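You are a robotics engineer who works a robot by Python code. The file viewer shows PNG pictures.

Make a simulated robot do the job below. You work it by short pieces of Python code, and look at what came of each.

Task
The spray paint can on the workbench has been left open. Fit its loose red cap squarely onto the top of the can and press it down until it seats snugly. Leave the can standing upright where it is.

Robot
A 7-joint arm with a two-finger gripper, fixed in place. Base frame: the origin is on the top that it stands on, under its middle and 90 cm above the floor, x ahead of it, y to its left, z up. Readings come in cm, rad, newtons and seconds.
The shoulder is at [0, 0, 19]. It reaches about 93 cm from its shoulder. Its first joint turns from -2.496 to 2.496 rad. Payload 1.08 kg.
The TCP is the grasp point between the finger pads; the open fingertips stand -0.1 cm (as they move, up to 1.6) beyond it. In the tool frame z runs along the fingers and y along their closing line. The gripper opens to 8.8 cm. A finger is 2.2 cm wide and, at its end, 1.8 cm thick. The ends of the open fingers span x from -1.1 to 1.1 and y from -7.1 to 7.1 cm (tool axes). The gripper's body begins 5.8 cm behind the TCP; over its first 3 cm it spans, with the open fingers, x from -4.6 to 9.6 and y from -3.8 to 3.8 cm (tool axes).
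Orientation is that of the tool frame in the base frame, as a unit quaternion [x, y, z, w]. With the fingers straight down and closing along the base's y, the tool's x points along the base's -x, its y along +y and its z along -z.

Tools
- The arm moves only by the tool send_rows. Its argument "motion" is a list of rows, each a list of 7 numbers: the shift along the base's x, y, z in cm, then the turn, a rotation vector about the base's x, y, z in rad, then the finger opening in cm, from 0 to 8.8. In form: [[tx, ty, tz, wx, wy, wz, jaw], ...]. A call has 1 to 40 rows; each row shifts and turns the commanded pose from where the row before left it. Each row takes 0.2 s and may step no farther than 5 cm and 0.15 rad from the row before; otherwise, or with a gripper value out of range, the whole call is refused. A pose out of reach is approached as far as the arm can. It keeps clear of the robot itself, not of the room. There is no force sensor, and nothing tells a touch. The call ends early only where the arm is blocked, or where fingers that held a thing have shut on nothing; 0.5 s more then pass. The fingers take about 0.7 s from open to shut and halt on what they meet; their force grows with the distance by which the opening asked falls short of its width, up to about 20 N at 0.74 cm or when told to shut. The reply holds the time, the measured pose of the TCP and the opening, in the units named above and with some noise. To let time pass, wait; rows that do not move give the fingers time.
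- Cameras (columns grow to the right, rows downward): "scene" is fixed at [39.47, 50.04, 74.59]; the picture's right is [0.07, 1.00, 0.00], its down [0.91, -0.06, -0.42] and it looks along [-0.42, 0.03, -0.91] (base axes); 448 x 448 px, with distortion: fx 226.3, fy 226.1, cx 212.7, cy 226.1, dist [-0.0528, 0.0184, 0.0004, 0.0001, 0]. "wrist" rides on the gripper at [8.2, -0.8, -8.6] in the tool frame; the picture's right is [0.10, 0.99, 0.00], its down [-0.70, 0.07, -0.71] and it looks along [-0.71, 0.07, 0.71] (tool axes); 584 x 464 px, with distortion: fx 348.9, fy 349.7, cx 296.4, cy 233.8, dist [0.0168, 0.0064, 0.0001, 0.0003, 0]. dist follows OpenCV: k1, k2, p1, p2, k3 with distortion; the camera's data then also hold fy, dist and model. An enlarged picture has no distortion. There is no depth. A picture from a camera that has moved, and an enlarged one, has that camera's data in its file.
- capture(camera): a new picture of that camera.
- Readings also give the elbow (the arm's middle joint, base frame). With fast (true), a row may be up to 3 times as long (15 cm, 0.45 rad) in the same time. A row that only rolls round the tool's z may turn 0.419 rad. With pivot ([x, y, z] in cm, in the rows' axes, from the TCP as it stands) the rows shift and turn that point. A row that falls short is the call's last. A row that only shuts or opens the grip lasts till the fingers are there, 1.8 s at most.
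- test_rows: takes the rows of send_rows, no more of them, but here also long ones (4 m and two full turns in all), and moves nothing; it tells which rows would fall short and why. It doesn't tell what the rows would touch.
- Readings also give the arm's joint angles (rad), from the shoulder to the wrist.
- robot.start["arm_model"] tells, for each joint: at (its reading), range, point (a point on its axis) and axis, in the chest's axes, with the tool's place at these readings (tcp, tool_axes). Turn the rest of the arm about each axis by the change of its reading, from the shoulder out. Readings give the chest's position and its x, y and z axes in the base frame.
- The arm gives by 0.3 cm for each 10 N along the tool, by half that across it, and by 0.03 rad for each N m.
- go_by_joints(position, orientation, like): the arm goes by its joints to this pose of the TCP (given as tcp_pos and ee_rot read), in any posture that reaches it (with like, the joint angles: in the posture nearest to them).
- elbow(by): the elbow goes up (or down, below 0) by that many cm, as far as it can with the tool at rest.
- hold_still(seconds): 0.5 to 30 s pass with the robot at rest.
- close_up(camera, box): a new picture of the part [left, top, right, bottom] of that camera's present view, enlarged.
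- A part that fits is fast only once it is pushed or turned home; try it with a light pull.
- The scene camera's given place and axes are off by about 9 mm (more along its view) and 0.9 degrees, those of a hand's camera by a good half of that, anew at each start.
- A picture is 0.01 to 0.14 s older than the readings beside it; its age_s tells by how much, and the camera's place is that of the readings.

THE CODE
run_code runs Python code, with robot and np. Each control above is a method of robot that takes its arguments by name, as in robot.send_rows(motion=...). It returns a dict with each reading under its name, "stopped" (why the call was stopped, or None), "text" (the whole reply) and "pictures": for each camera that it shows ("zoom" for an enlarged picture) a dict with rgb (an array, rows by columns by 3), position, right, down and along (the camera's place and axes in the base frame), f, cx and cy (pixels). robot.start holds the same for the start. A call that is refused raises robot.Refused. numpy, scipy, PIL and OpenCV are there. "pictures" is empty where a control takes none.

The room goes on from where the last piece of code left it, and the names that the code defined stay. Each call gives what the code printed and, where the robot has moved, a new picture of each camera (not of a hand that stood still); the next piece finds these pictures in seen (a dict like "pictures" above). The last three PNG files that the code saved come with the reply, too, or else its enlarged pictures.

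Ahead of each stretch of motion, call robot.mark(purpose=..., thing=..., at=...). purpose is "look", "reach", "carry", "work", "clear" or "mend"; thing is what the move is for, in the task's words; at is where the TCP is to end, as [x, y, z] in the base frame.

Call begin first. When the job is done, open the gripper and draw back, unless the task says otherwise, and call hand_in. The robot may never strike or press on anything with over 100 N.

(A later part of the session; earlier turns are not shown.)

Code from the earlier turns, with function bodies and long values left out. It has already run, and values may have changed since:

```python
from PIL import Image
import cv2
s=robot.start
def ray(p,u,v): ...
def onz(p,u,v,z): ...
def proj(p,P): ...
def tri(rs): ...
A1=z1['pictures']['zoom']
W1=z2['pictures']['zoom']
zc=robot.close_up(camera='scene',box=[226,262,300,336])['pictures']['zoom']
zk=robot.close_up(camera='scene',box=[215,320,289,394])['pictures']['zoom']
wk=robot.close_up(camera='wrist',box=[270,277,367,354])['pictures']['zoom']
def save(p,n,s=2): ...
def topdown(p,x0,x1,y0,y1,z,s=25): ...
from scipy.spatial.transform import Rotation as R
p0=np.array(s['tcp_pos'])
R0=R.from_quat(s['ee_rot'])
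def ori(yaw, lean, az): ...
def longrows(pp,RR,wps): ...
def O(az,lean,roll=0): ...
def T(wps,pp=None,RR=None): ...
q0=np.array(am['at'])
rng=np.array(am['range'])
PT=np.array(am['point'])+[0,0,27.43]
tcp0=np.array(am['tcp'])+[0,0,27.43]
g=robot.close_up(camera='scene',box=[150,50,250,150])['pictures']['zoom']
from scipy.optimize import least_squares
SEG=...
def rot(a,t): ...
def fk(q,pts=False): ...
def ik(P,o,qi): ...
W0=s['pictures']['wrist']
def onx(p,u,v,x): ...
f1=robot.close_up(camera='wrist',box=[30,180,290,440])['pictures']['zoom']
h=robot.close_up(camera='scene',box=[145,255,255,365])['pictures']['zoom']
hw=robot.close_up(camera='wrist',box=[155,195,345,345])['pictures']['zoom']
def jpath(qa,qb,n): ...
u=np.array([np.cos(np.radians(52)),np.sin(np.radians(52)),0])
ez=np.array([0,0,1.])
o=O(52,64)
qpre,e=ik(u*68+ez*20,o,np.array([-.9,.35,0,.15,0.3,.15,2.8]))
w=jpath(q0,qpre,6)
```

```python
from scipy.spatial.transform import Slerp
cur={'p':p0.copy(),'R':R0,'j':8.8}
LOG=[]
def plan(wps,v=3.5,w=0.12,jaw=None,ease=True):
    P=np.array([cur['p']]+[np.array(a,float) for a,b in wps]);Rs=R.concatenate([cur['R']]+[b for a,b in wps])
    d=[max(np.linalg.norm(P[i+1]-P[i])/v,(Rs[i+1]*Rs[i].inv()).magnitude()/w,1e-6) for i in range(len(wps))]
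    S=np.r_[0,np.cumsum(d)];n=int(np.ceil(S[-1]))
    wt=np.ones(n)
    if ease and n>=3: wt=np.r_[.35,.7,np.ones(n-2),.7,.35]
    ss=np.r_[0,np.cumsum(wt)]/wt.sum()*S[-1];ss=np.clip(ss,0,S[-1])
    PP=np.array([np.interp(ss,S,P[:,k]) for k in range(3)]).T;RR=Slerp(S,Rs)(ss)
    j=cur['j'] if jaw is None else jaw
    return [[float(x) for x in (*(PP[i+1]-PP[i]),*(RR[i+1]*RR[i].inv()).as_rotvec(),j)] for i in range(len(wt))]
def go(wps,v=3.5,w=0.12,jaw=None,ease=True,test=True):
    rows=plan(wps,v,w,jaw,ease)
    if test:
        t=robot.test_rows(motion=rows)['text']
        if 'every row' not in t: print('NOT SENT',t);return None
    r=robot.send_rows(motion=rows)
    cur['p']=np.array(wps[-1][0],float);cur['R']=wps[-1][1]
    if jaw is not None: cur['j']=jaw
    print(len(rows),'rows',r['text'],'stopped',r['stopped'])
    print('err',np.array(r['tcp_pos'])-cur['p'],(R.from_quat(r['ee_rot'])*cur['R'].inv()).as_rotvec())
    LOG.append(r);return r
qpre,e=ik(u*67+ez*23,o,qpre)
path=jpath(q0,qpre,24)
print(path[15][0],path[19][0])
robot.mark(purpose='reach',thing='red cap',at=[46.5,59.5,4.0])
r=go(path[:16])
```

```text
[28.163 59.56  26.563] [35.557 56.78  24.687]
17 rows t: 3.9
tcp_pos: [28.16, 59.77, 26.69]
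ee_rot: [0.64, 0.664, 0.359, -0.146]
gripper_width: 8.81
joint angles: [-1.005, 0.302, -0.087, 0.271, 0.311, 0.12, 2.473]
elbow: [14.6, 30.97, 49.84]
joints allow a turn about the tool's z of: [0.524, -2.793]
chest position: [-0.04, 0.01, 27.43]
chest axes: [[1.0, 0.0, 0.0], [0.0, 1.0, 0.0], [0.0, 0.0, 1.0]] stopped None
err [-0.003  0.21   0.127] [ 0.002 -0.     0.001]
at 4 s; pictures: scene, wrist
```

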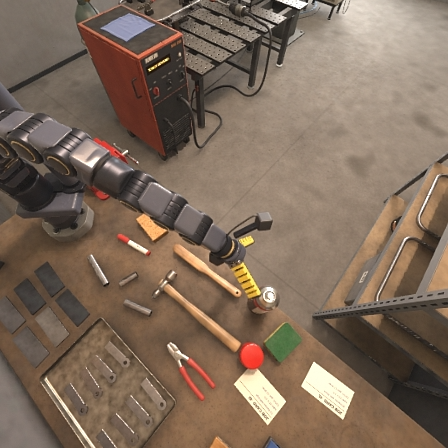

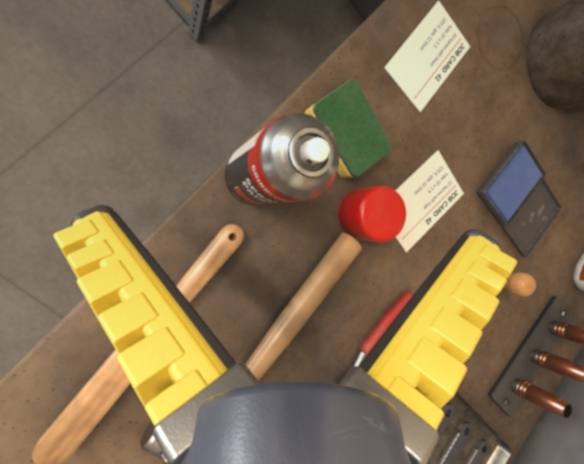

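```python
W2=seen['wrist'];r2=r
def cu(cam,box): return robot.close_up(camera=cam,box=box)['pictures']['zoom']
W2a=cu('wrist',[215,100,355,211]);W2b=cu('wrist',[310,135,475,266]);W2c=cu('wrist',[200,0,540,270])
save(W2a,'a.png');save(W2b,'b.png');save(W2c,'c.png')
for p in (W2,W2a,W2b,W2c): print({a:b for a,b in p.items() if a!='rgb'})
```

```text
{'position': array([23.87, 60.19, 37.88]), 'right': array([0.934, 0.002, 0.356]), 'down': array([-0.021, -0.998,  0.061]), 'along': array([ 0.356, -0.064, -0.932]), 'f': 348.9, 'cx': 296.4, 'cy': 233.8, 'fy': 349.7, 'dist': array([0.017, 0.006, 0.   , 0.   , 0.   ]), 'model': 'radial', 'age_s': 0.035}
{'position': array([23.87, 60.19, 37.88]), 'right': array([0.934, 0.002, 0.356]), 'down': array([-0.021, -0.998,  0.061]), 'along': array([ 0.356, -0.064, -0.932]), 'f': 1456.8, 'cx': 339.4, 'cy': 556.5, 'age_s': 0.035}
{'position': array([23.87, 60.19, 37.88]), 'right': array([0.934, 0.002, 0.356]), 'down': array([-0.021, -0.998,  0.061]), 'along': array([ 0.356, -0.064, -0.932]), 'f': 1234.9, 'cx': -46.5, 'cy': 348.2, 'age_s': 0.035}
{'position': array([23.87, 60.19, 37.88]), 'right': array([0.934, 0.002, 0.356]), 'down': array([-0.021, -0.998,  0.061]), 'along': array([ 0.356, -0.064, -0.932]), 'f': 603.5, 'cx': 166.6, 'cy': 399.6, 'age_s': 0.035}
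at 4 s; pictures: a.png, b.png, c.png
```

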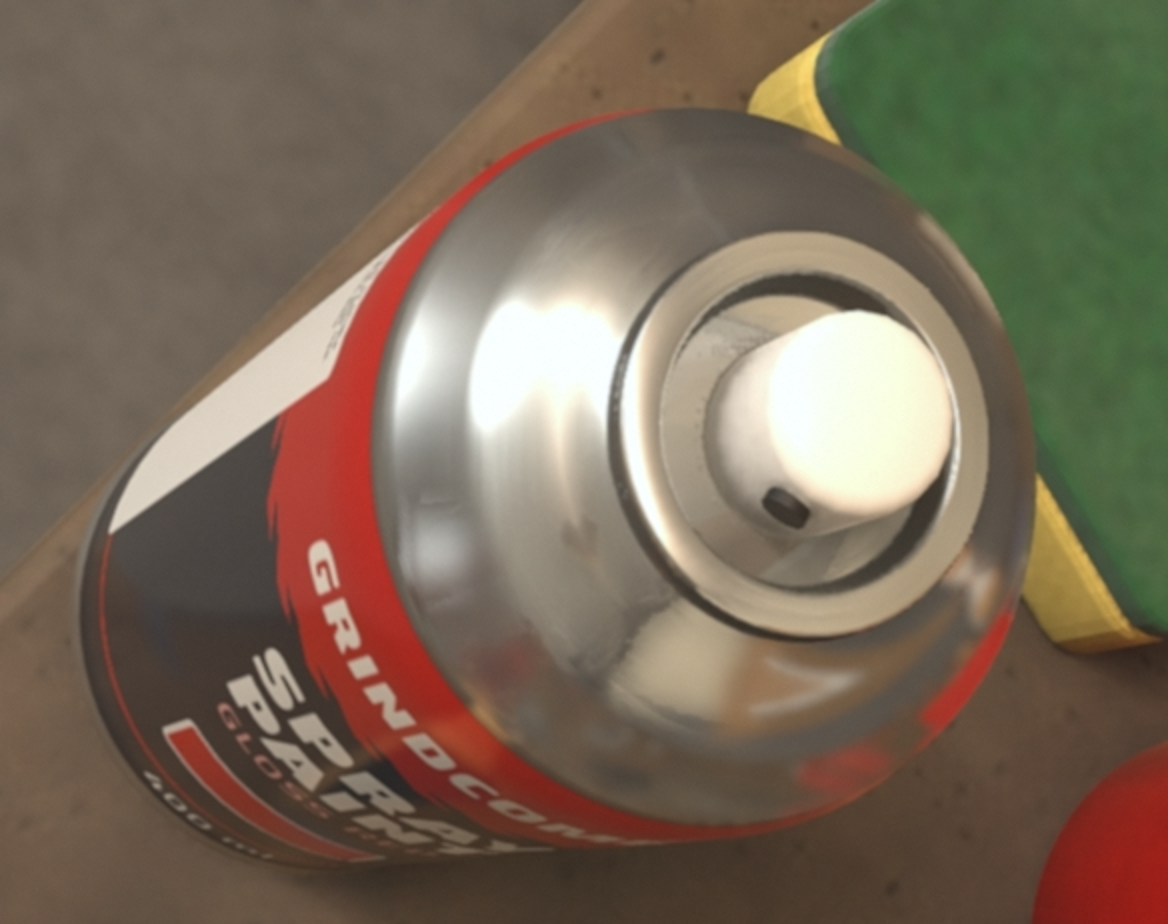

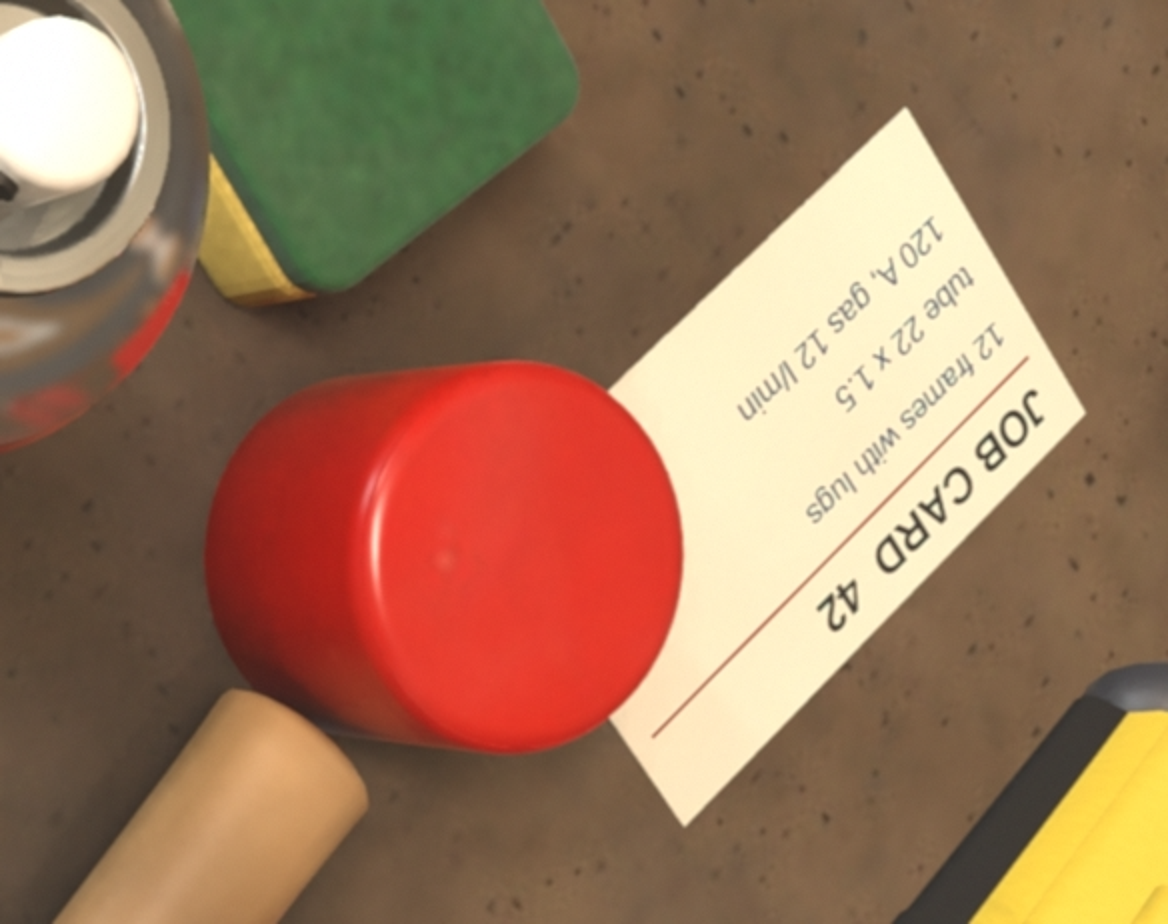

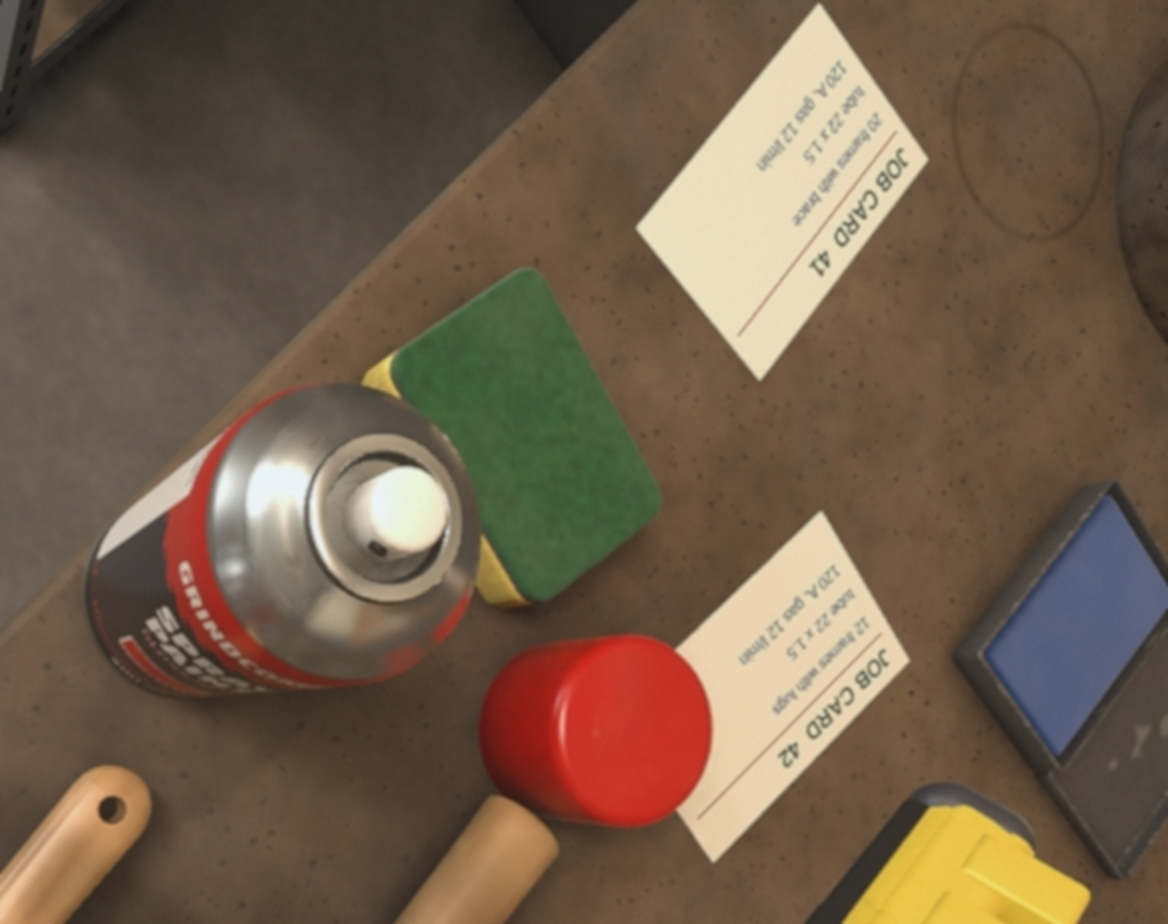

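```python
print('card',tri([ray(zk,116,385),ray(wk,122.5,276.5),ray(W2b,342.5,413.5)]))
print('dot',tri([ray(zk,217,175.5),ray(wk,301,283),ray(W2b,222,279.5)]))
print('hole',tri([ray(A1,77,77),ray(W1,206,91),ray(W2c,56,404.5)]))
print('nozzle top',tri([ray(zc,266,204),ray(W2a,430,206)]))
print('cap top',tri([ray(zk,223,221),ray(W2b,262,278)]))
r=go(path[16:21]+[(u*68+ez*20,o),(u*71+ez*10,o)])
```

```text
card (array([54.01 , 54.895,  0.237]), [np.float64(0.10714058791456431), np.float64(0.09967875556209696), np.float64(0.19105434181087583)])
dot (array([45.276, 60.035,  5.337]), [np.float64(0.166694546208343), np.float64(0.054218799974254), np.float64(0.2047920938456887)])
hole (array([29.95 , 57.923,  4.524]), [np.float64(0.2040673683352952), np.float64(0.07823764059821452), np.float64(0.1834744127334044)])
nozzle top (array([33.075, 64.315, 17.699]), [np.float64(0.2778308525509066), np.float64(0.2778308525508955)])
cap top (array([47.257, 60.119,  4.456]), [np.float64(0.20839361678877216), np.float64(0.20839361678877058)])
11 rows t: 7.5
tcp_pos: [43.65, 56.06, 10.21]
ee_rot: [0.761, 0.372, 0.478, -0.232]
gripper_width: 8.81
joint angles: [-0.23, 0.543, -0.468, 0.133, 1.157, -0.093, 2.066]
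elbow: [25.64, 26.72, 29.18]
joints allow a turn about the tool's z of: [1.92, -5.934]
chest position: [-0.04, 0.01, 27.43]
chest axes: [[1.0, 0.0, 0.0], [0.0, 1.0, 0.0], [0.0, 0.0, 1.0]] stopped None
err [-0.062  0.111  0.21 ] [ 0.001 -0.004  0.   ]
at 7 s; pictures: scene, wrist
```

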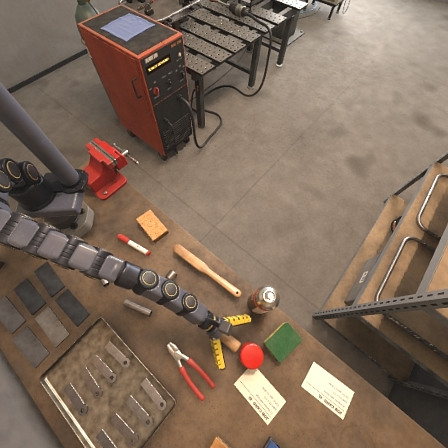

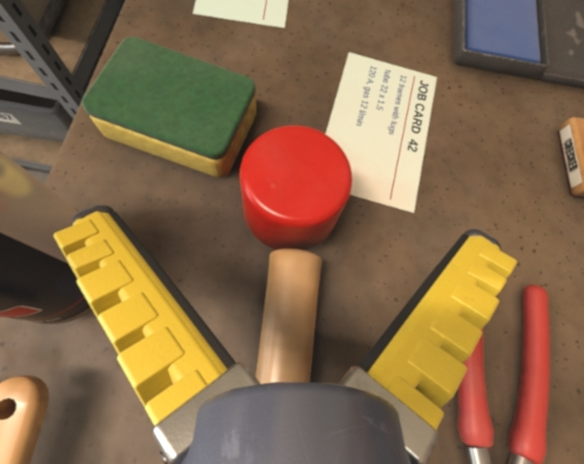

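```python
W3=seen['wrist'];r3=r
W3a=cu('wrist',[200,45,460,265]);W3b=cu('wrist',[220,115,390,260])
S3=cu('scene',[228,335,360,430]);S3g=cu('scene',[190,295,275,380])
save(W3a,'a.png');save(S3,'b.png');save(S3g,'c.png')
```

```text
at 7 s; pictures: a.png, b.png, c.png
```

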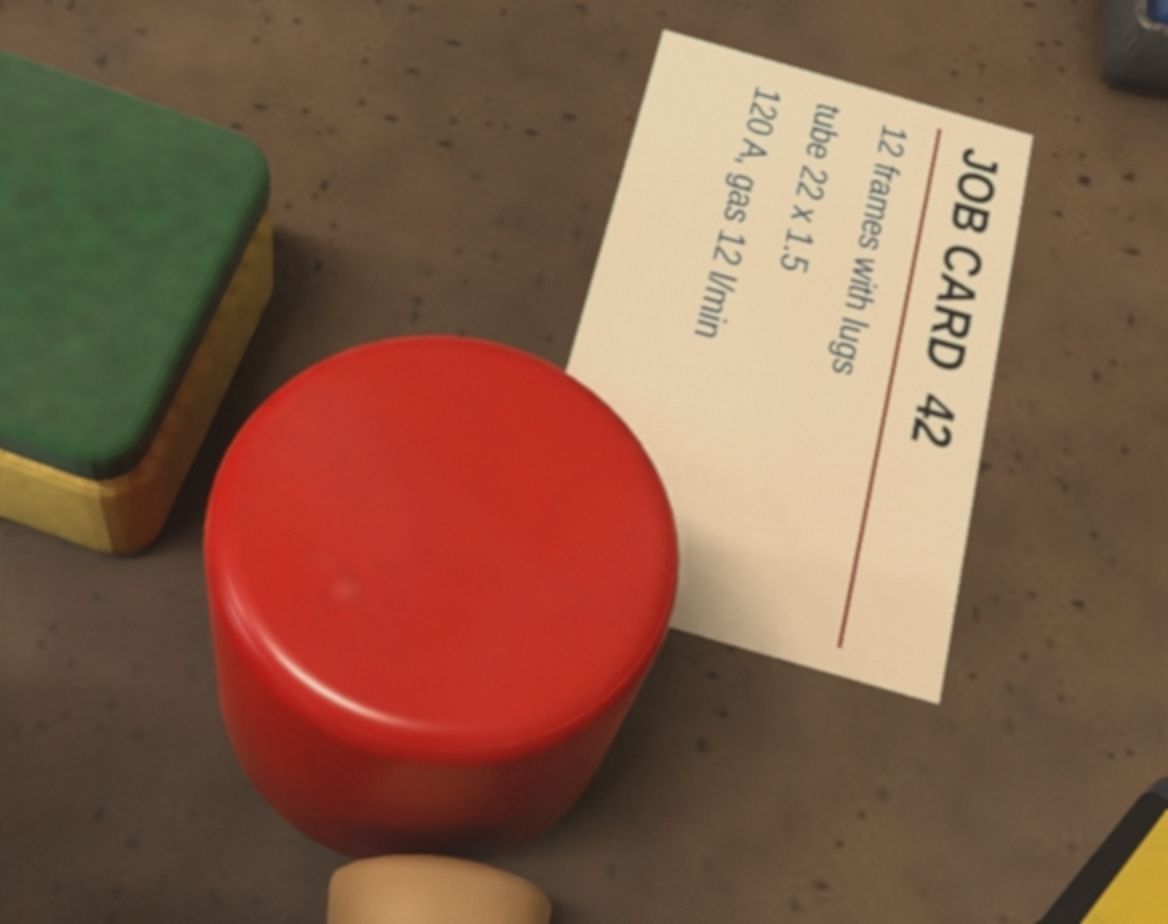

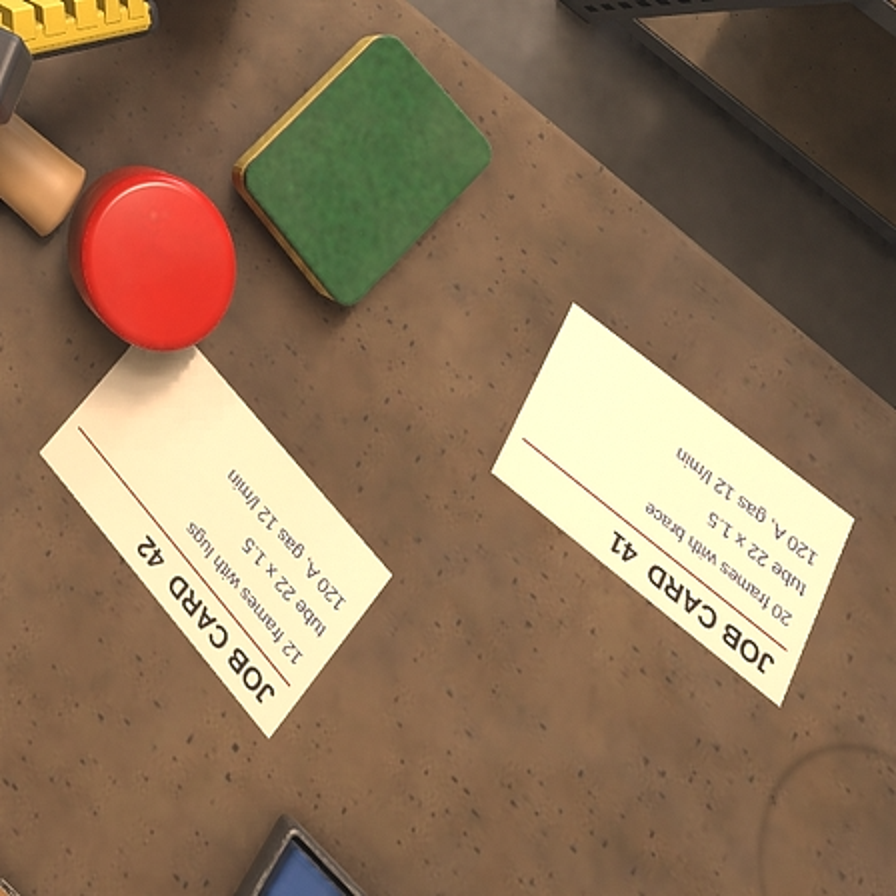

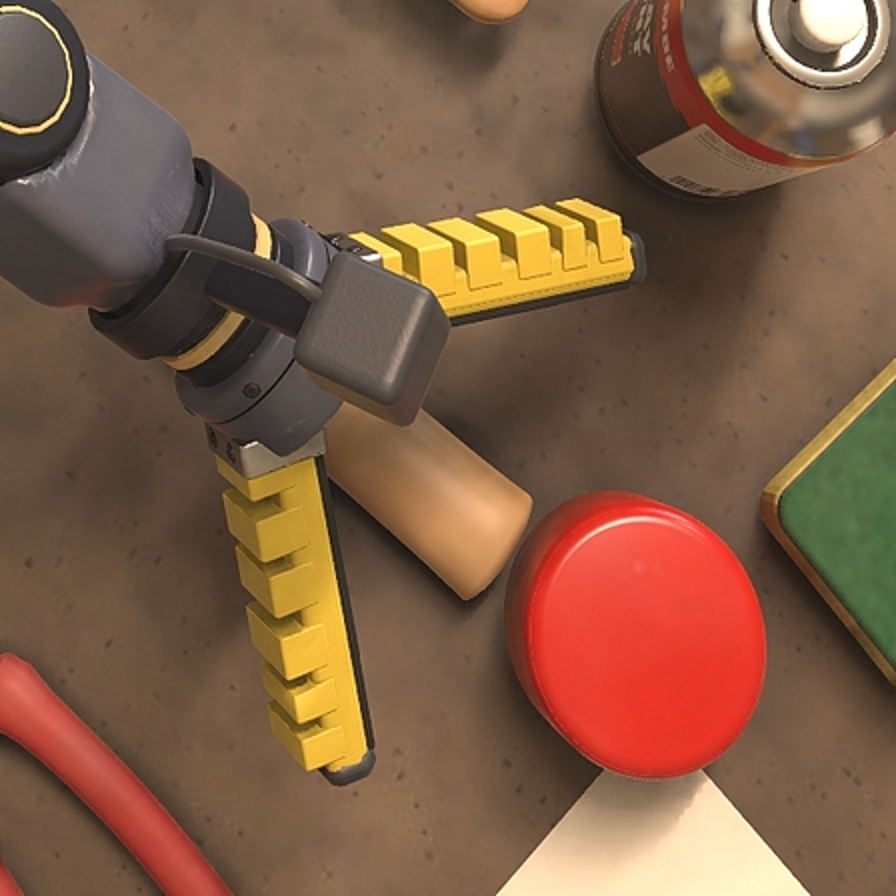

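```python
def h2(u,v): return ((u+.5)/2-.5,(v+.5)/2-.5)
# view ids: 'S' scene, 0,1,2 wrist poses
OBS={
'c1':[('S',S3,h2(39,452)),('S',zk,h2(232,770)),(0,wk,h2(245,553)),(1,W2b,h2(685,827)),(2,W3a,h2(940,703))],
'c2':[('S',S3,h2(269,738)),(0,wk,h2(590,817)),(1,W2b,h2(1086,412)),(2,W3a,h2(1033,135))],
'c3':[('S',S3,h2(392,574)),(1,W2b,h2(906,107)),(2,W3a,h2(664,29))],
'l1':[('S',zk,h2(301,725)),(0,wk,h2(341,536)),(1,W2b,h2(652,738)),(2,W3a,h2(840,648))],
'l2':[('S',S3,h2(290,686)),(0,wk,h2(654,784)),(1,W2b,h2(1028,357)),(2,W3a,h2(939,129))],
'd1':[('S',S3,h2(491,471)),(1,W2c,h2(759,381)),(2,W3,(285.5,27))],
'd2':[('S',S3,h2(573,302)),(1,W2c,h2(635,228)),(2,W3,(193,13))],
'd3':[('S',S3,h2(854,519)),(1,W2c,h2(820,3))],
'd4':[('S',S3,h2(781,707)),(1,W2c,h2(929,159))],
'dot':[('S',zk,h2(434,351)),(0,wk,h2(602,566)),(1,W2b,h2(444,559)),(2,W3a,h2(345,589))],
'hole':[('S',zc,h2(135,366)),(0,hw,h2(1019,464)),(1,W2c,h2(112,809)),(2,W3,(6,408))],
'noz':[('S',zc,h2(533,408)),(1,W2a,h2(860,412))],
'ori':[('S',zc,h2(491,386)),(0,wk,h2(1098,903)),(1,W2a,h2(786,507))],
}
names=list(OBS)
def corr(p,e):
    M=np.c_[p['right'],p['down'],p['along']];U,_,Vt=np.linalg.svd(M);M=U@Vt
    q=dict(p);q['position']=np.array(p['position'])+M@e[:3];M=M@R.from_rotvec(e[3:]).as_matrix()
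    q['right'],q['down'],q['along']=M.T;return q
NV=3
def unpack(x): return x[:6],x[6:12],x[12:12+6*NV].reshape(NV,6),x[12+6*NV:].reshape(-1,3)
def res(x):
    es,ew,ev,X=unpack(x);out=[es/[.6,.6,.9,.012,.012,.012],ew/[.35,.35,.5,.007,.007,.007],(ev/[.04,.04,.04,.002,.002,.002]).ravel()]
    for n,P in zip(names,X):
        for vid,p,uv in OBS[n]:
            q=corr(p,es if vid=='S' else ew+ev[vid])
            out.append((proj(q,P)[0]-uv)/(0.7 if n not in('noz','ori','dot') else 1.5))
        if n[0] in 'cl' or n in('d1','d2','d3','d4'): out.append([(P[2]-0.03)/0.03])
    return np.concatenate(out)
X0=np.array([tri([ray(p,*uv) for _,p,uv in OBS[n]])[0] for n in names])
sol=least_squares(res,np.r_[np.zeros(12+6*NV),X0.ravel()]);es,ew,ev,X=unpack(sol.x)
sd=np.sqrt(np.diag(np.linalg.inv(sol.jac.T@sol.jac)))
print(sol.cost,len(sol.fun)-len(sol.x));print(es,sd[:6]);print(ew,sd[6:12]);print(ev)
for n,P,d in zip(names,X,sd[12+6*NV:].reshape(-1,3)): print(n,P,d)
```

```text
7.607550700766335 56
[ 0.004  0.293 -0.118  0.    -0.002 -0.003] [0.289 0.313 0.347 0.005 0.005 0.003]
[ 0.022 -0.41  -0.861 -0.002  0.001  0.007] [0.113 0.096 0.117 0.002 0.002 0.004]
[[ 0.002 -0.008 -0.002  0.     0.     0.   ]
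 [ 0.012  0.016  0.012 -0.     0.001  0.001]
 [-0.014 -0.013 -0.016 -0.    -0.001 -0.   ]]
c1 [54.395 54.936  0.035] [0.123 0.123 0.026]
c2 [64.207 62.966  0.025] [0.155 0.154 0.026]
c3 [59.395 68.833  0.034] [0.155 0.14  0.027]
l1 [53.613 56.675  0.032] [0.123 0.12  0.025]
l2 [62.644 64.061  0.03 ] [0.152 0.149 0.026]
d1 [56.252 73.64   0.03 ] [0.163 0.136 0.029]
d2 [50.489 78.609  0.023] [0.169 0.126 0.029]
d3 [58.805 88.212  0.029] [0.219 0.16  0.029]
d4 [64.562 83.283  0.029] [0.212 0.17  0.029]
dot [45.613 60.166  5.131] [0.126 0.105 0.074]
hole [30.092 58.068  3.957] [0.104 0.075 0.074]
noz [33.304 64.621 17.465] [0.136 0.097 0.166]
ori [32.791 63.897 17.173] [0.126 0.09  0.09 ]
at 7 s; pictures: none, as the robot has not moved
```

```python
def C(p,vid): return corr(p,es if vid=='S' else ew+(ev[vid] if vid is not None else 0))
th=np.linspace(0,2*np.pi,120,endpoint=False);circ=np.c_[np.cos(th),np.sin(th),0*th]
def redcontour(p,seed):
    im=cv2.resize(p['rgb'],None,fx=2,fy=2,interpolation=cv2.INTER_CUBIC).astype(float)
    m=((im[...,0]>2.1*im[...,1])&(im[...,0]>45)).astype(np.uint8)
    m=cv2.morphologyEx(m,cv2.MORPH_OPEN,np.ones((3,3),np.uint8))
    n,l=cv2.connectedComponents(m);m=(l==l[seed[1],seed[0]]).astype(np.uint8)
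    c=max(cv2.findContours(m,cv2.RETR_EXTERNAL,cv2.CHAIN_APPROX_NONE)[0],key=len)[:,0,:]
    return (c[::8]+.5)/2-.5
def hulldist(uv,pts):
    hl=uv[cv2.convexHull(uv.astype(np.float32),returnPoints=False)[:,0]]
    e=np.roll(hl,-1,0)-hl;n=np.c_[e[:,1],-e[:,0]];n/=np.linalg.norm(n,axis=1)[:,None]+1e-12
    if ((hl.mean(0)-hl)*n).sum(1).mean()>0:n=-n
    return (pts@n.T-(hl*n).sum(1)).max(1)
def cappts(rb,rt,h,f):
    L=[circ*rb]
    for a in np.linspace(0,np.pi/2,5): L.append(circ*(rt-f+f*np.cos(a))+ez*(h-f+f*np.sin(a)))
    return np.vstack(L)
V=[(C(zk,'S'),redcontour(zk,(440,440))),(C(wk,0),redcontour(wk,(580,600))),(C(W2b,1),redcontour(W2b,(520,560))),(C(W3a,2),redcontour(W3a,(450,500)))]
def f(x):
    P=cappts(*x[2:])+[x[0],x[1],0]
    return np.concatenate([hulldist(proj(p,P),c) for p,c in V])
sc=least_squares(f,[47.3,60.2,3.2,3.15,5.1,.4],loss='cauchy',f_scale=1.0);print(sc.x,np.median(abs(sc.fun)))
capx=sc.x
# can rings
def ringd(p,c,r_,pts):
    return hulldist(proj(p,circ*r_+c),np.array([h2(*a) for a in pts]))
sh={'w':[(372,440),(380,350),(415,270),(470,198),(560,138),(381,540),(420,640),(480,720),(560,783),(660,820),(740,826)],
    's':[(356,420),(365,360),(400,310),(460,281),(366,480),(400,535),(450,568),(510,578)],
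    'k':[(877,740),(900,690),(960,645),(1040,615),(1130,604)]}
rim={'w':[(622,420),(650,315),(720,250),(800,231),(900,262),(965,340),(989,440),(965,550),(900,613),(810,636),(715,603),(645,520)],
     's':[(444,410),(468,350),(520,333),(580,362),(600,414),(580,470),(524,494),(466,468)]}
cams={'w':C(W2a,1),'s':C(zc,'S'),'k':C(wk,0)}
bot={'w':[(78,600),(90,530),(90,690),(140,790),(220,850),(300,870)],'s':[(253,490),(265,545),(310,602),(385,626)]}
def f2(x):
    out=[ringd(cams[k],[x[0],x[1],x[2]],x[3],v) for k,v in sh.items()]+[ringd(cams[k],[x[0],x[1],x[4]],x[5],v) for k,v in rim.items()]+[ringd(cams[k],[x[0],x[1],.2],x[6],v) for k,v in bot.items()]
    return np.concatenate(out)
s2=least_squares(f2,[33.2,64.6,14,3.2,16,1.6,3.2]);print(s2.x,s2.fun.round(1));canx=s2.x
print(np.hypot(*capx[:2]),np.degrees(np.arctan2(capx[1],capx[0])),np.hypot(*canx[:2]),np.degrees(np.arctan2(canx[1],canx[0])))
print('handle end',tri([ray(C(zk,'S'),*h2(313,275)),ray(C(W2b,1),*h2(235,690)),ray(C(W3a,2),*h2(329,880))]),tri([ray(C(zk,'S'),*h2(240,388)),ray(C(W2b,1),*h2(368,805)),ray(C(W3a,2),*h2(550,910))]))
```

```text
[47.231 60.187  3.151  3.185  5.089  0.407] 0.46387596472805726
[33.277 64.587 14.463  3.128 16.567  1.635  3.275] [-0.1  2.2  0.7  0.2 -1.2  0.7  0.4 -0.3 -0.3 -0.7 -0.3 -0.9 -0.5 -0.4
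 -0.3  1.1  2.5  1.5 -0.8 -1.8 -2.1 -0.8  0.6  0.2  0.4  0.5 -0.7 -0.6
  0.8  0.  -0.7  1.  -0.3 -0.1 -0.1  0.1 -0.4 -0.5 -0.2  1.2  0.1 -1.4
 -0.3  1.1 -1.5 -0.5 -1.8  1.3  1.2 -0.2  1.3  1.5  1.3 -0.8]
76.50695460272335 51.8772601860345 72.65562375569918 62.74134665403661
handle end (array([44.034, 57.938,  1.139]), [np.float64(0.07738066023420276), np.float64(0.028196049675908313), np.float64(0.08377479593169102)]) (array([46.389, 55.794,  1.512]), [np.float64(0.06362396019308571), np.float64(0.09805106590778091), np.float64(0.15666356037822102)])
at 7 s; pictures: none, as the robot has not moved
```

```python
cap0=np.array([47.27,60.19,0])
og=O(52,63)
G=cap0-u*0.75+ez*3.7
print(G,(onx(C(g,'S'),443/2,632/2,-2.32)-p0))
robot.mark(purpose='reach',thing='red cap',at=G.tolist())
r=go([(G-u*1.2+ez*1.5,og),(G,og)],v=1.8)
if r:
    S4=cu('scene',[200,305,285,390]);save(S4,'a.png')
```

```text
[46.808 59.599  3.7  ] [4.6   0.047 6.992]
7 rows t: 10.6
tcp_pos: [46.63, 59.72, 3.78]
ee_rot: [0.766, 0.376, 0.468, -0.228]
gripper_width: 8.81
joint angles: [-1.042, 0.658, 0.089, -0.005, 0.536, 0.037, 2.655]
elbow: [23.73, 31.86, 20.68]
joints allow a turn about the tool's z of: [0.349, -6.283]
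chest position: [-0.04, 0.01, 27.43]
chest axes: [[1.0, 0.0, 0.0], [0.0, 1.0, 0.0], [0.0, 0.0, 1.0]] stopped None
err [-0.178  0.121  0.08 ] [-0.005  0.     0.003]
at 11 s; pictures: scene, wrist, a.png
```

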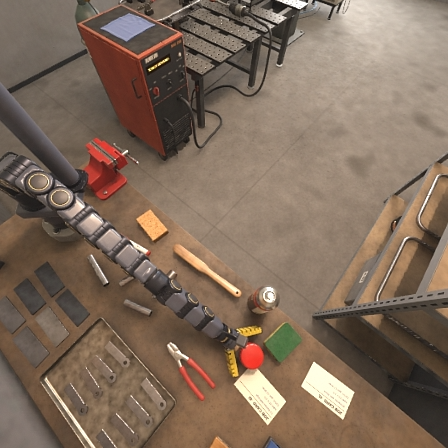

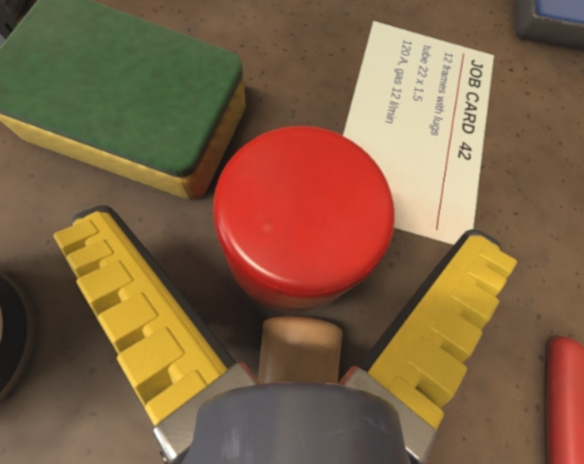

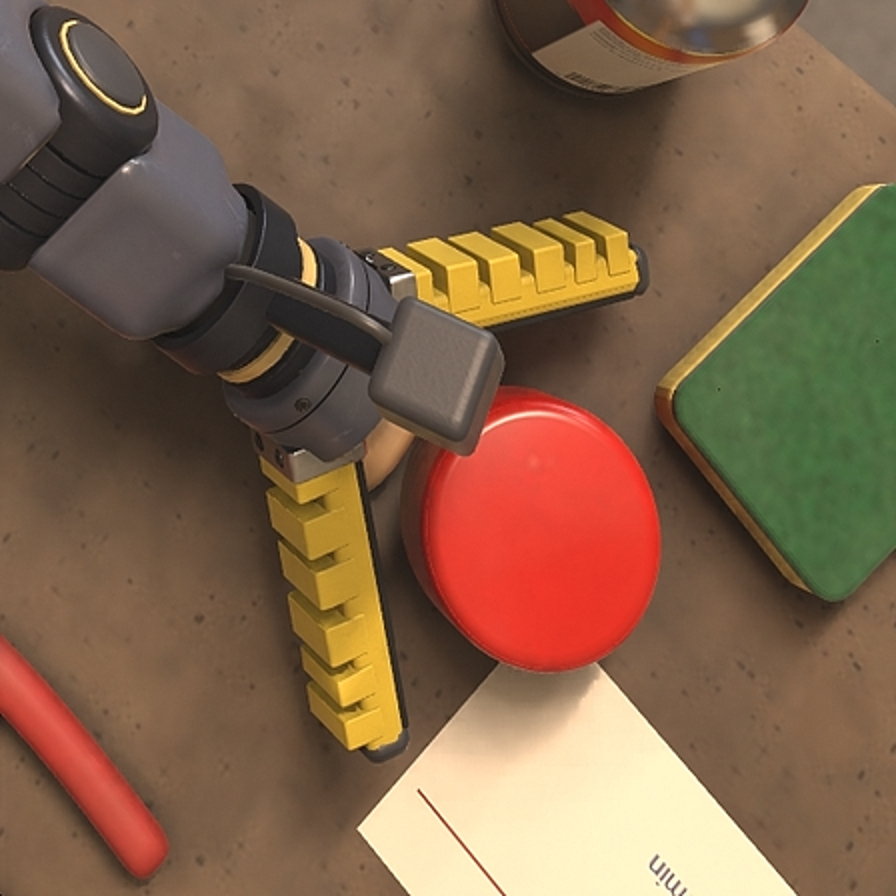

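```python
W4=seen['wrist'];r4=r;W4a=cu('wrist',[190,10,510,320])
rows=[[.08,-.06,0,0,0,0,8.1],[.08,-.06,0,0,0,0,7.5],[0,0,0,0,0,0,6.9],[0,0,0,0,0,0,6.2],[0,0,0,0,0,0,5.2]]
r=robot.send_rows(motion=rows);cur['p']=cur['p']+[.16,-.12,0];cur['j']=5.2;print(r['text'])
S5=cu('scene',[200,305,285,390]);save(S5,'a.png')
W5a=cu('wrist',[120,90,480,376]);save(W5a,'b.png')
```

```text
t: 12.7
tcp_pos: [46.87, 59.66, 3.74]
ee_rot: [0.766, 0.375, 0.47, -0.227]
gripper_width: 6.0
joint angles: [-0.965, 0.654, 0.04, 0.0, 0.34, 0.028, 2.819]
elbow: [24.3, 31.6, 20.42]
joints allow a turn about the tool's z of: [0.349, -6.283]
chest position: [-0.04, 0.01, 27.43]
chest axes: [[1.0, 0.0, 0.0], [0.0, 1.0, 0.0], [0.0, 0.0, 1.0]]
at 13 s; pictures: scene, wrist, a.png, b.png
```

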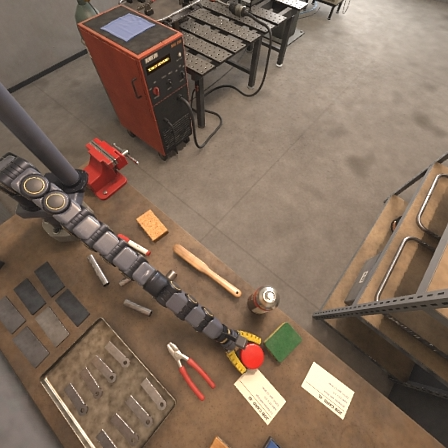

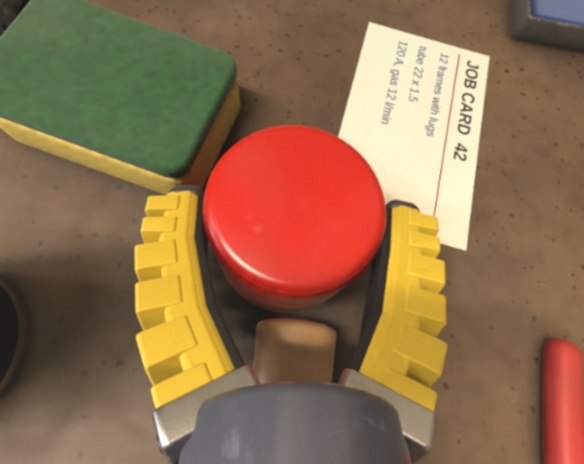

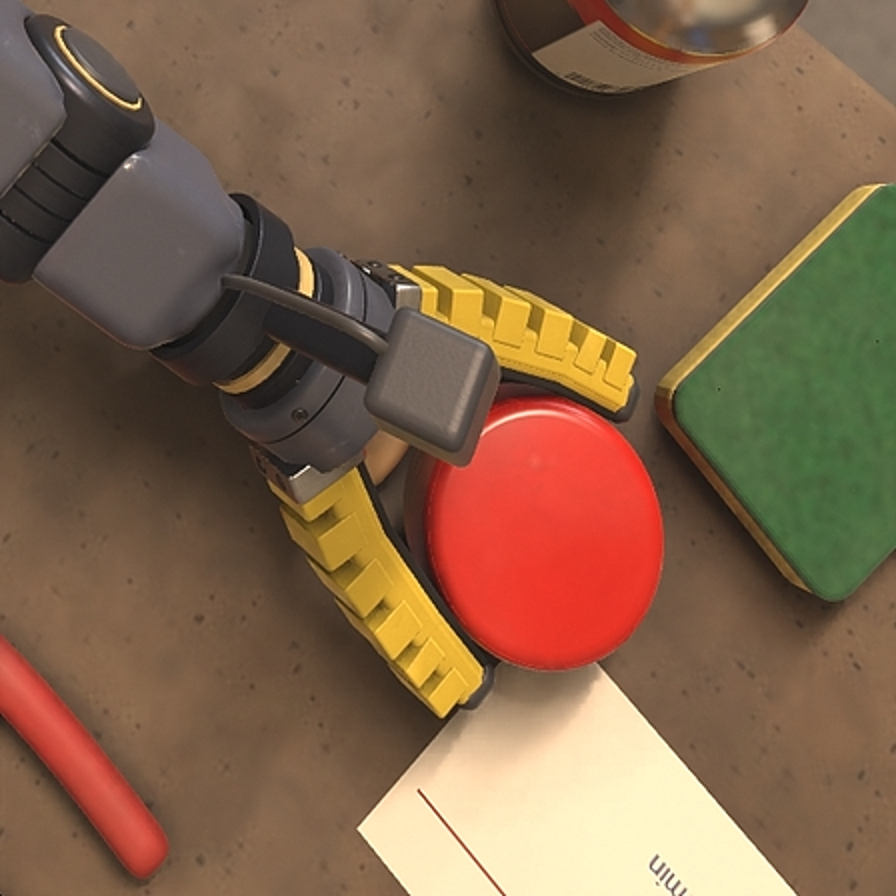

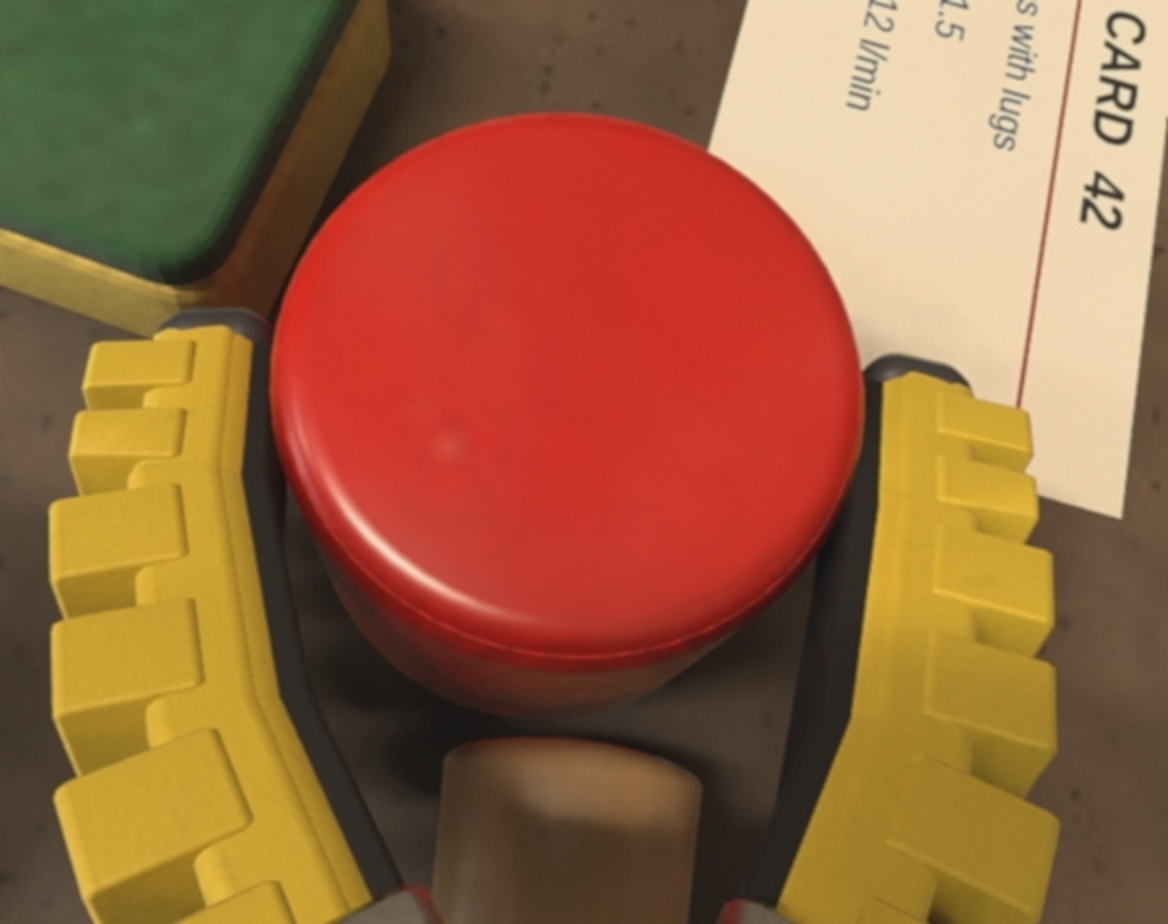

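```python
r5=r
can0=np.array([canx[0],canx[1],0])
def pol(r_,az,z): return np.array([r_*np.cos(np.radians(az)),r_*np.sin(np.radians(az)),z])
uc=pol(1,62.7,0);tc=np.cross(ez,uc);oc=O(62.7,63)
H=can0-uc*0.72+ez*22.8
robot.mark(purpose='carry',thing='red cap',at=(can0-uc*0.72+ez*18.2).tolist())
r=go([(cur['p']+ez*3.5,og),(pol(75,52.2,13),og),(pol(73.8,53.5,19),O(54,63)),(pol(72.9,56,22.3),O(56.5,63)),(pol(72.3,59.5,23.1),O(60,63)),(H,oc)],v=2.6)
if r:
    r6=r
    S6=cu('scene',[226,258,300,332]);save(S6,'a.png')
    W6=cu('wrist',[120,90,480,376]);save(W6,'b.png')
```

```text
14 rows t: 16.0
tcp_pos: [32.88, 64.16, 22.85]
ee_rot: [0.728, 0.444, 0.448, -0.27]
gripper_width: 6.0
joint angles: [-0.827, 0.384, -0.216, 0.236, 0.515, -0.028, 2.84]
elbow: [16.97, 33.03, 41.97]
joints allow a turn about the tool's z of: [2.618, -4.538]
chest position: [-0.04, 0.01, 27.43]
chest axes: [[1.0, 0.0, 0.0], [0.0, 1.0, 0.0], [0.0, 0.0, 1.0]] stopped None
err [-0.067  0.213  0.05 ] [-0.001 -0.005 -0.002]
at 16 s; pictures: scene, wrist, a.png, b.png
```

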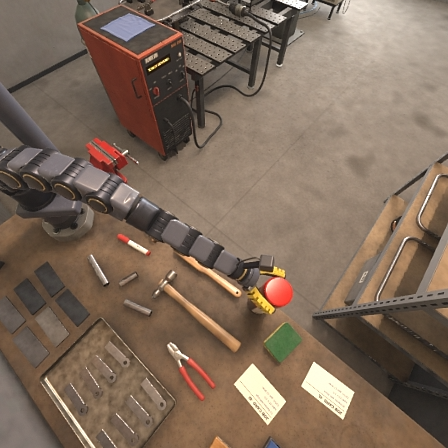

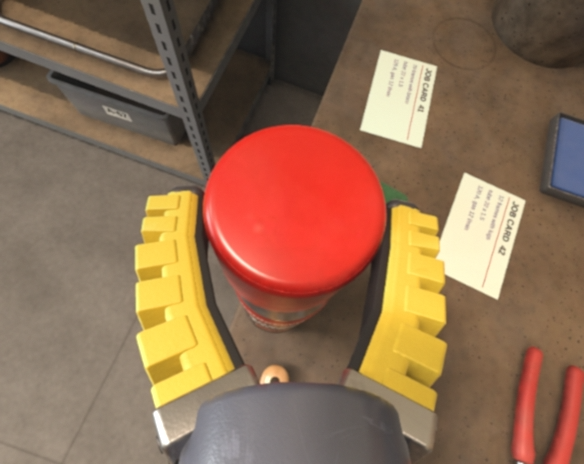

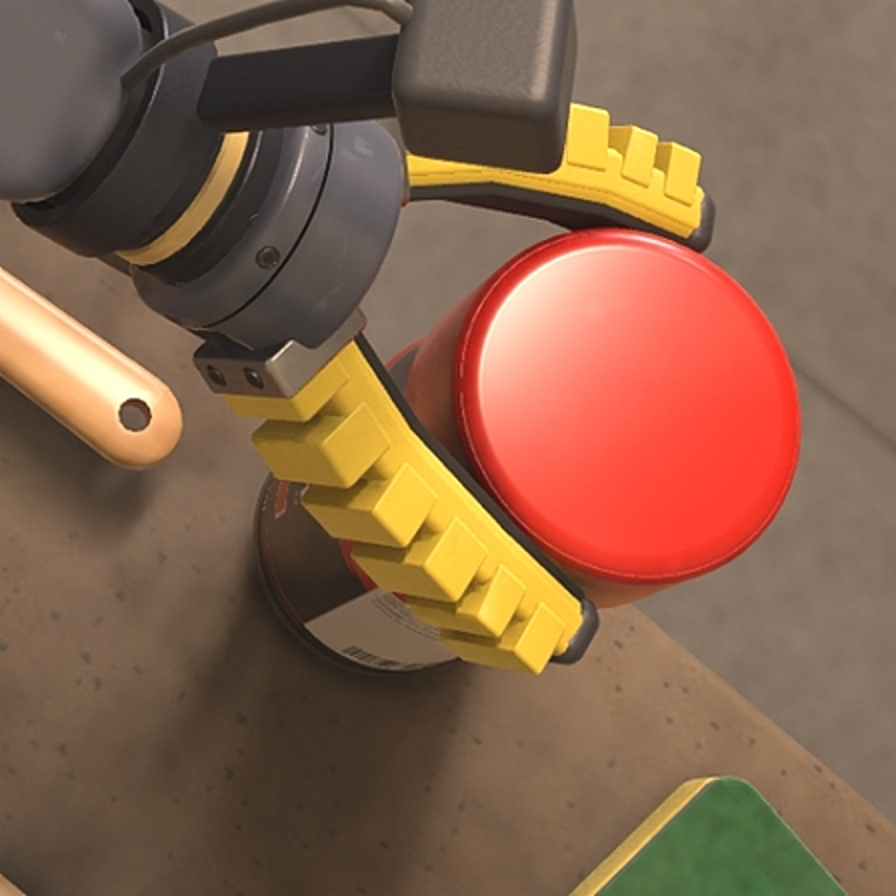

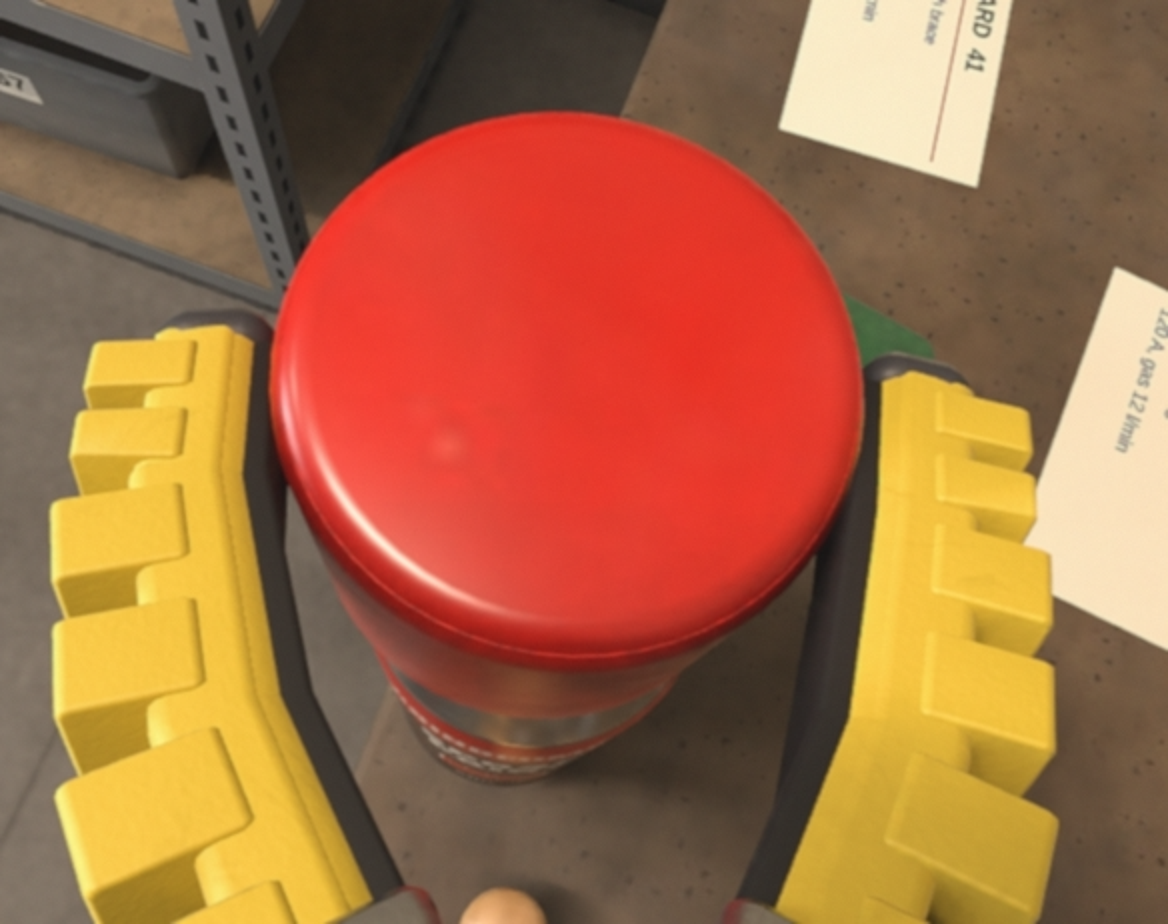

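```python
W6b=cu('wrist',[220,250,350,353])
def overlay(p,rings,n,s_=2):
    im=cv2.resize(p['rgb'],None,fx=s_,fy=s_,interpolation=cv2.INTER_CUBIC)
    for P,col in rings:
        for a in (proj(p,P)+.5)*s_-.5: cv2.circle(im,(int(round(a[0])),int(round(a[1]))),1,col,-1)
    Image.fromarray(im).save(n)
def capworld(x,pts): return R.from_rotvec([x[3],x[4],0]).apply(pts)+x[:3]
CP=cappts(*capx[2:])
def fitcap(V,x0):
    sc=least_squares(lambda x:np.concatenate([hulldist(proj(p,capworld(x,CP)),c) for p,c in V]),x0,loss='cauchy',f_scale=.8)
    print('cap bottom',sc.x[:3],'tilt deg',np.degrees(sc.x[3:]),'top',capworld(sc.x,ez*5.09),np.median(abs(sc.fun)));return sc.x
x4=fitcap([(C(S4,'S'),redcontour(S4,(540,540))),(C(W4a,None),redcontour(W4a,(450,600)))],[47.2,60.2,0,0,0])
x5=fitcap([(C(S5,'S'),redcontour(S5,(540,540))),(C(W5a,None),redcontour(W5a,(600,400)))],[47.2,60.2,0,0,0])
x6=fitcap([(C(S6,'S'),redcontour(S6,(700,480))),(C(W6,None),redcontour(W6,(600,400)))],[33.2,64.8,19.1,0,0])
def rings(x): return [(circ*canx[3]+[*canx[:3]],(0,255,0)),(circ*canx[6]+[*canx[:2],.2],(0,255,0)),(capworld(x,circ*capx[2]),(0,255,255)),(capworld(x,circ*capx[3]+ez*4.68),(0,255,255))]
overlay(C(S6,'S'),rings(x6),'a.png');overlay(C(W6b,None),rings(x6),'b.png');save(W6b,'c.png')
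for n,uv in (('d1',(977,187)),('d2',(779,128)),('c3',(1116,267))): print(n,proj(C(W6,None),X[names.index(n)])[0]-h2(*uv))
```

```text
cap bottom [47.272 60.351 -0.076] tilt deg [2.313 0.074] top [47.279 60.146  5.01 ] 0.5975441859503121
cap bottom [47.465 60.748 -0.156] tilt deg [ 4.773 -2.617] top [47.233 60.325  4.911] 1.2303239487733606
cap bottom [33.402 65.359 19.105] tilt deg [ 5.958 -2.222] top [33.205 64.831 24.163] 3.132052891503406
d1 [-0.398  2.785]
d2 [-0.653  2.848]
c3 [-0.457  2.596]
at 16 s; pictures: a.png, b.png, c.png
```

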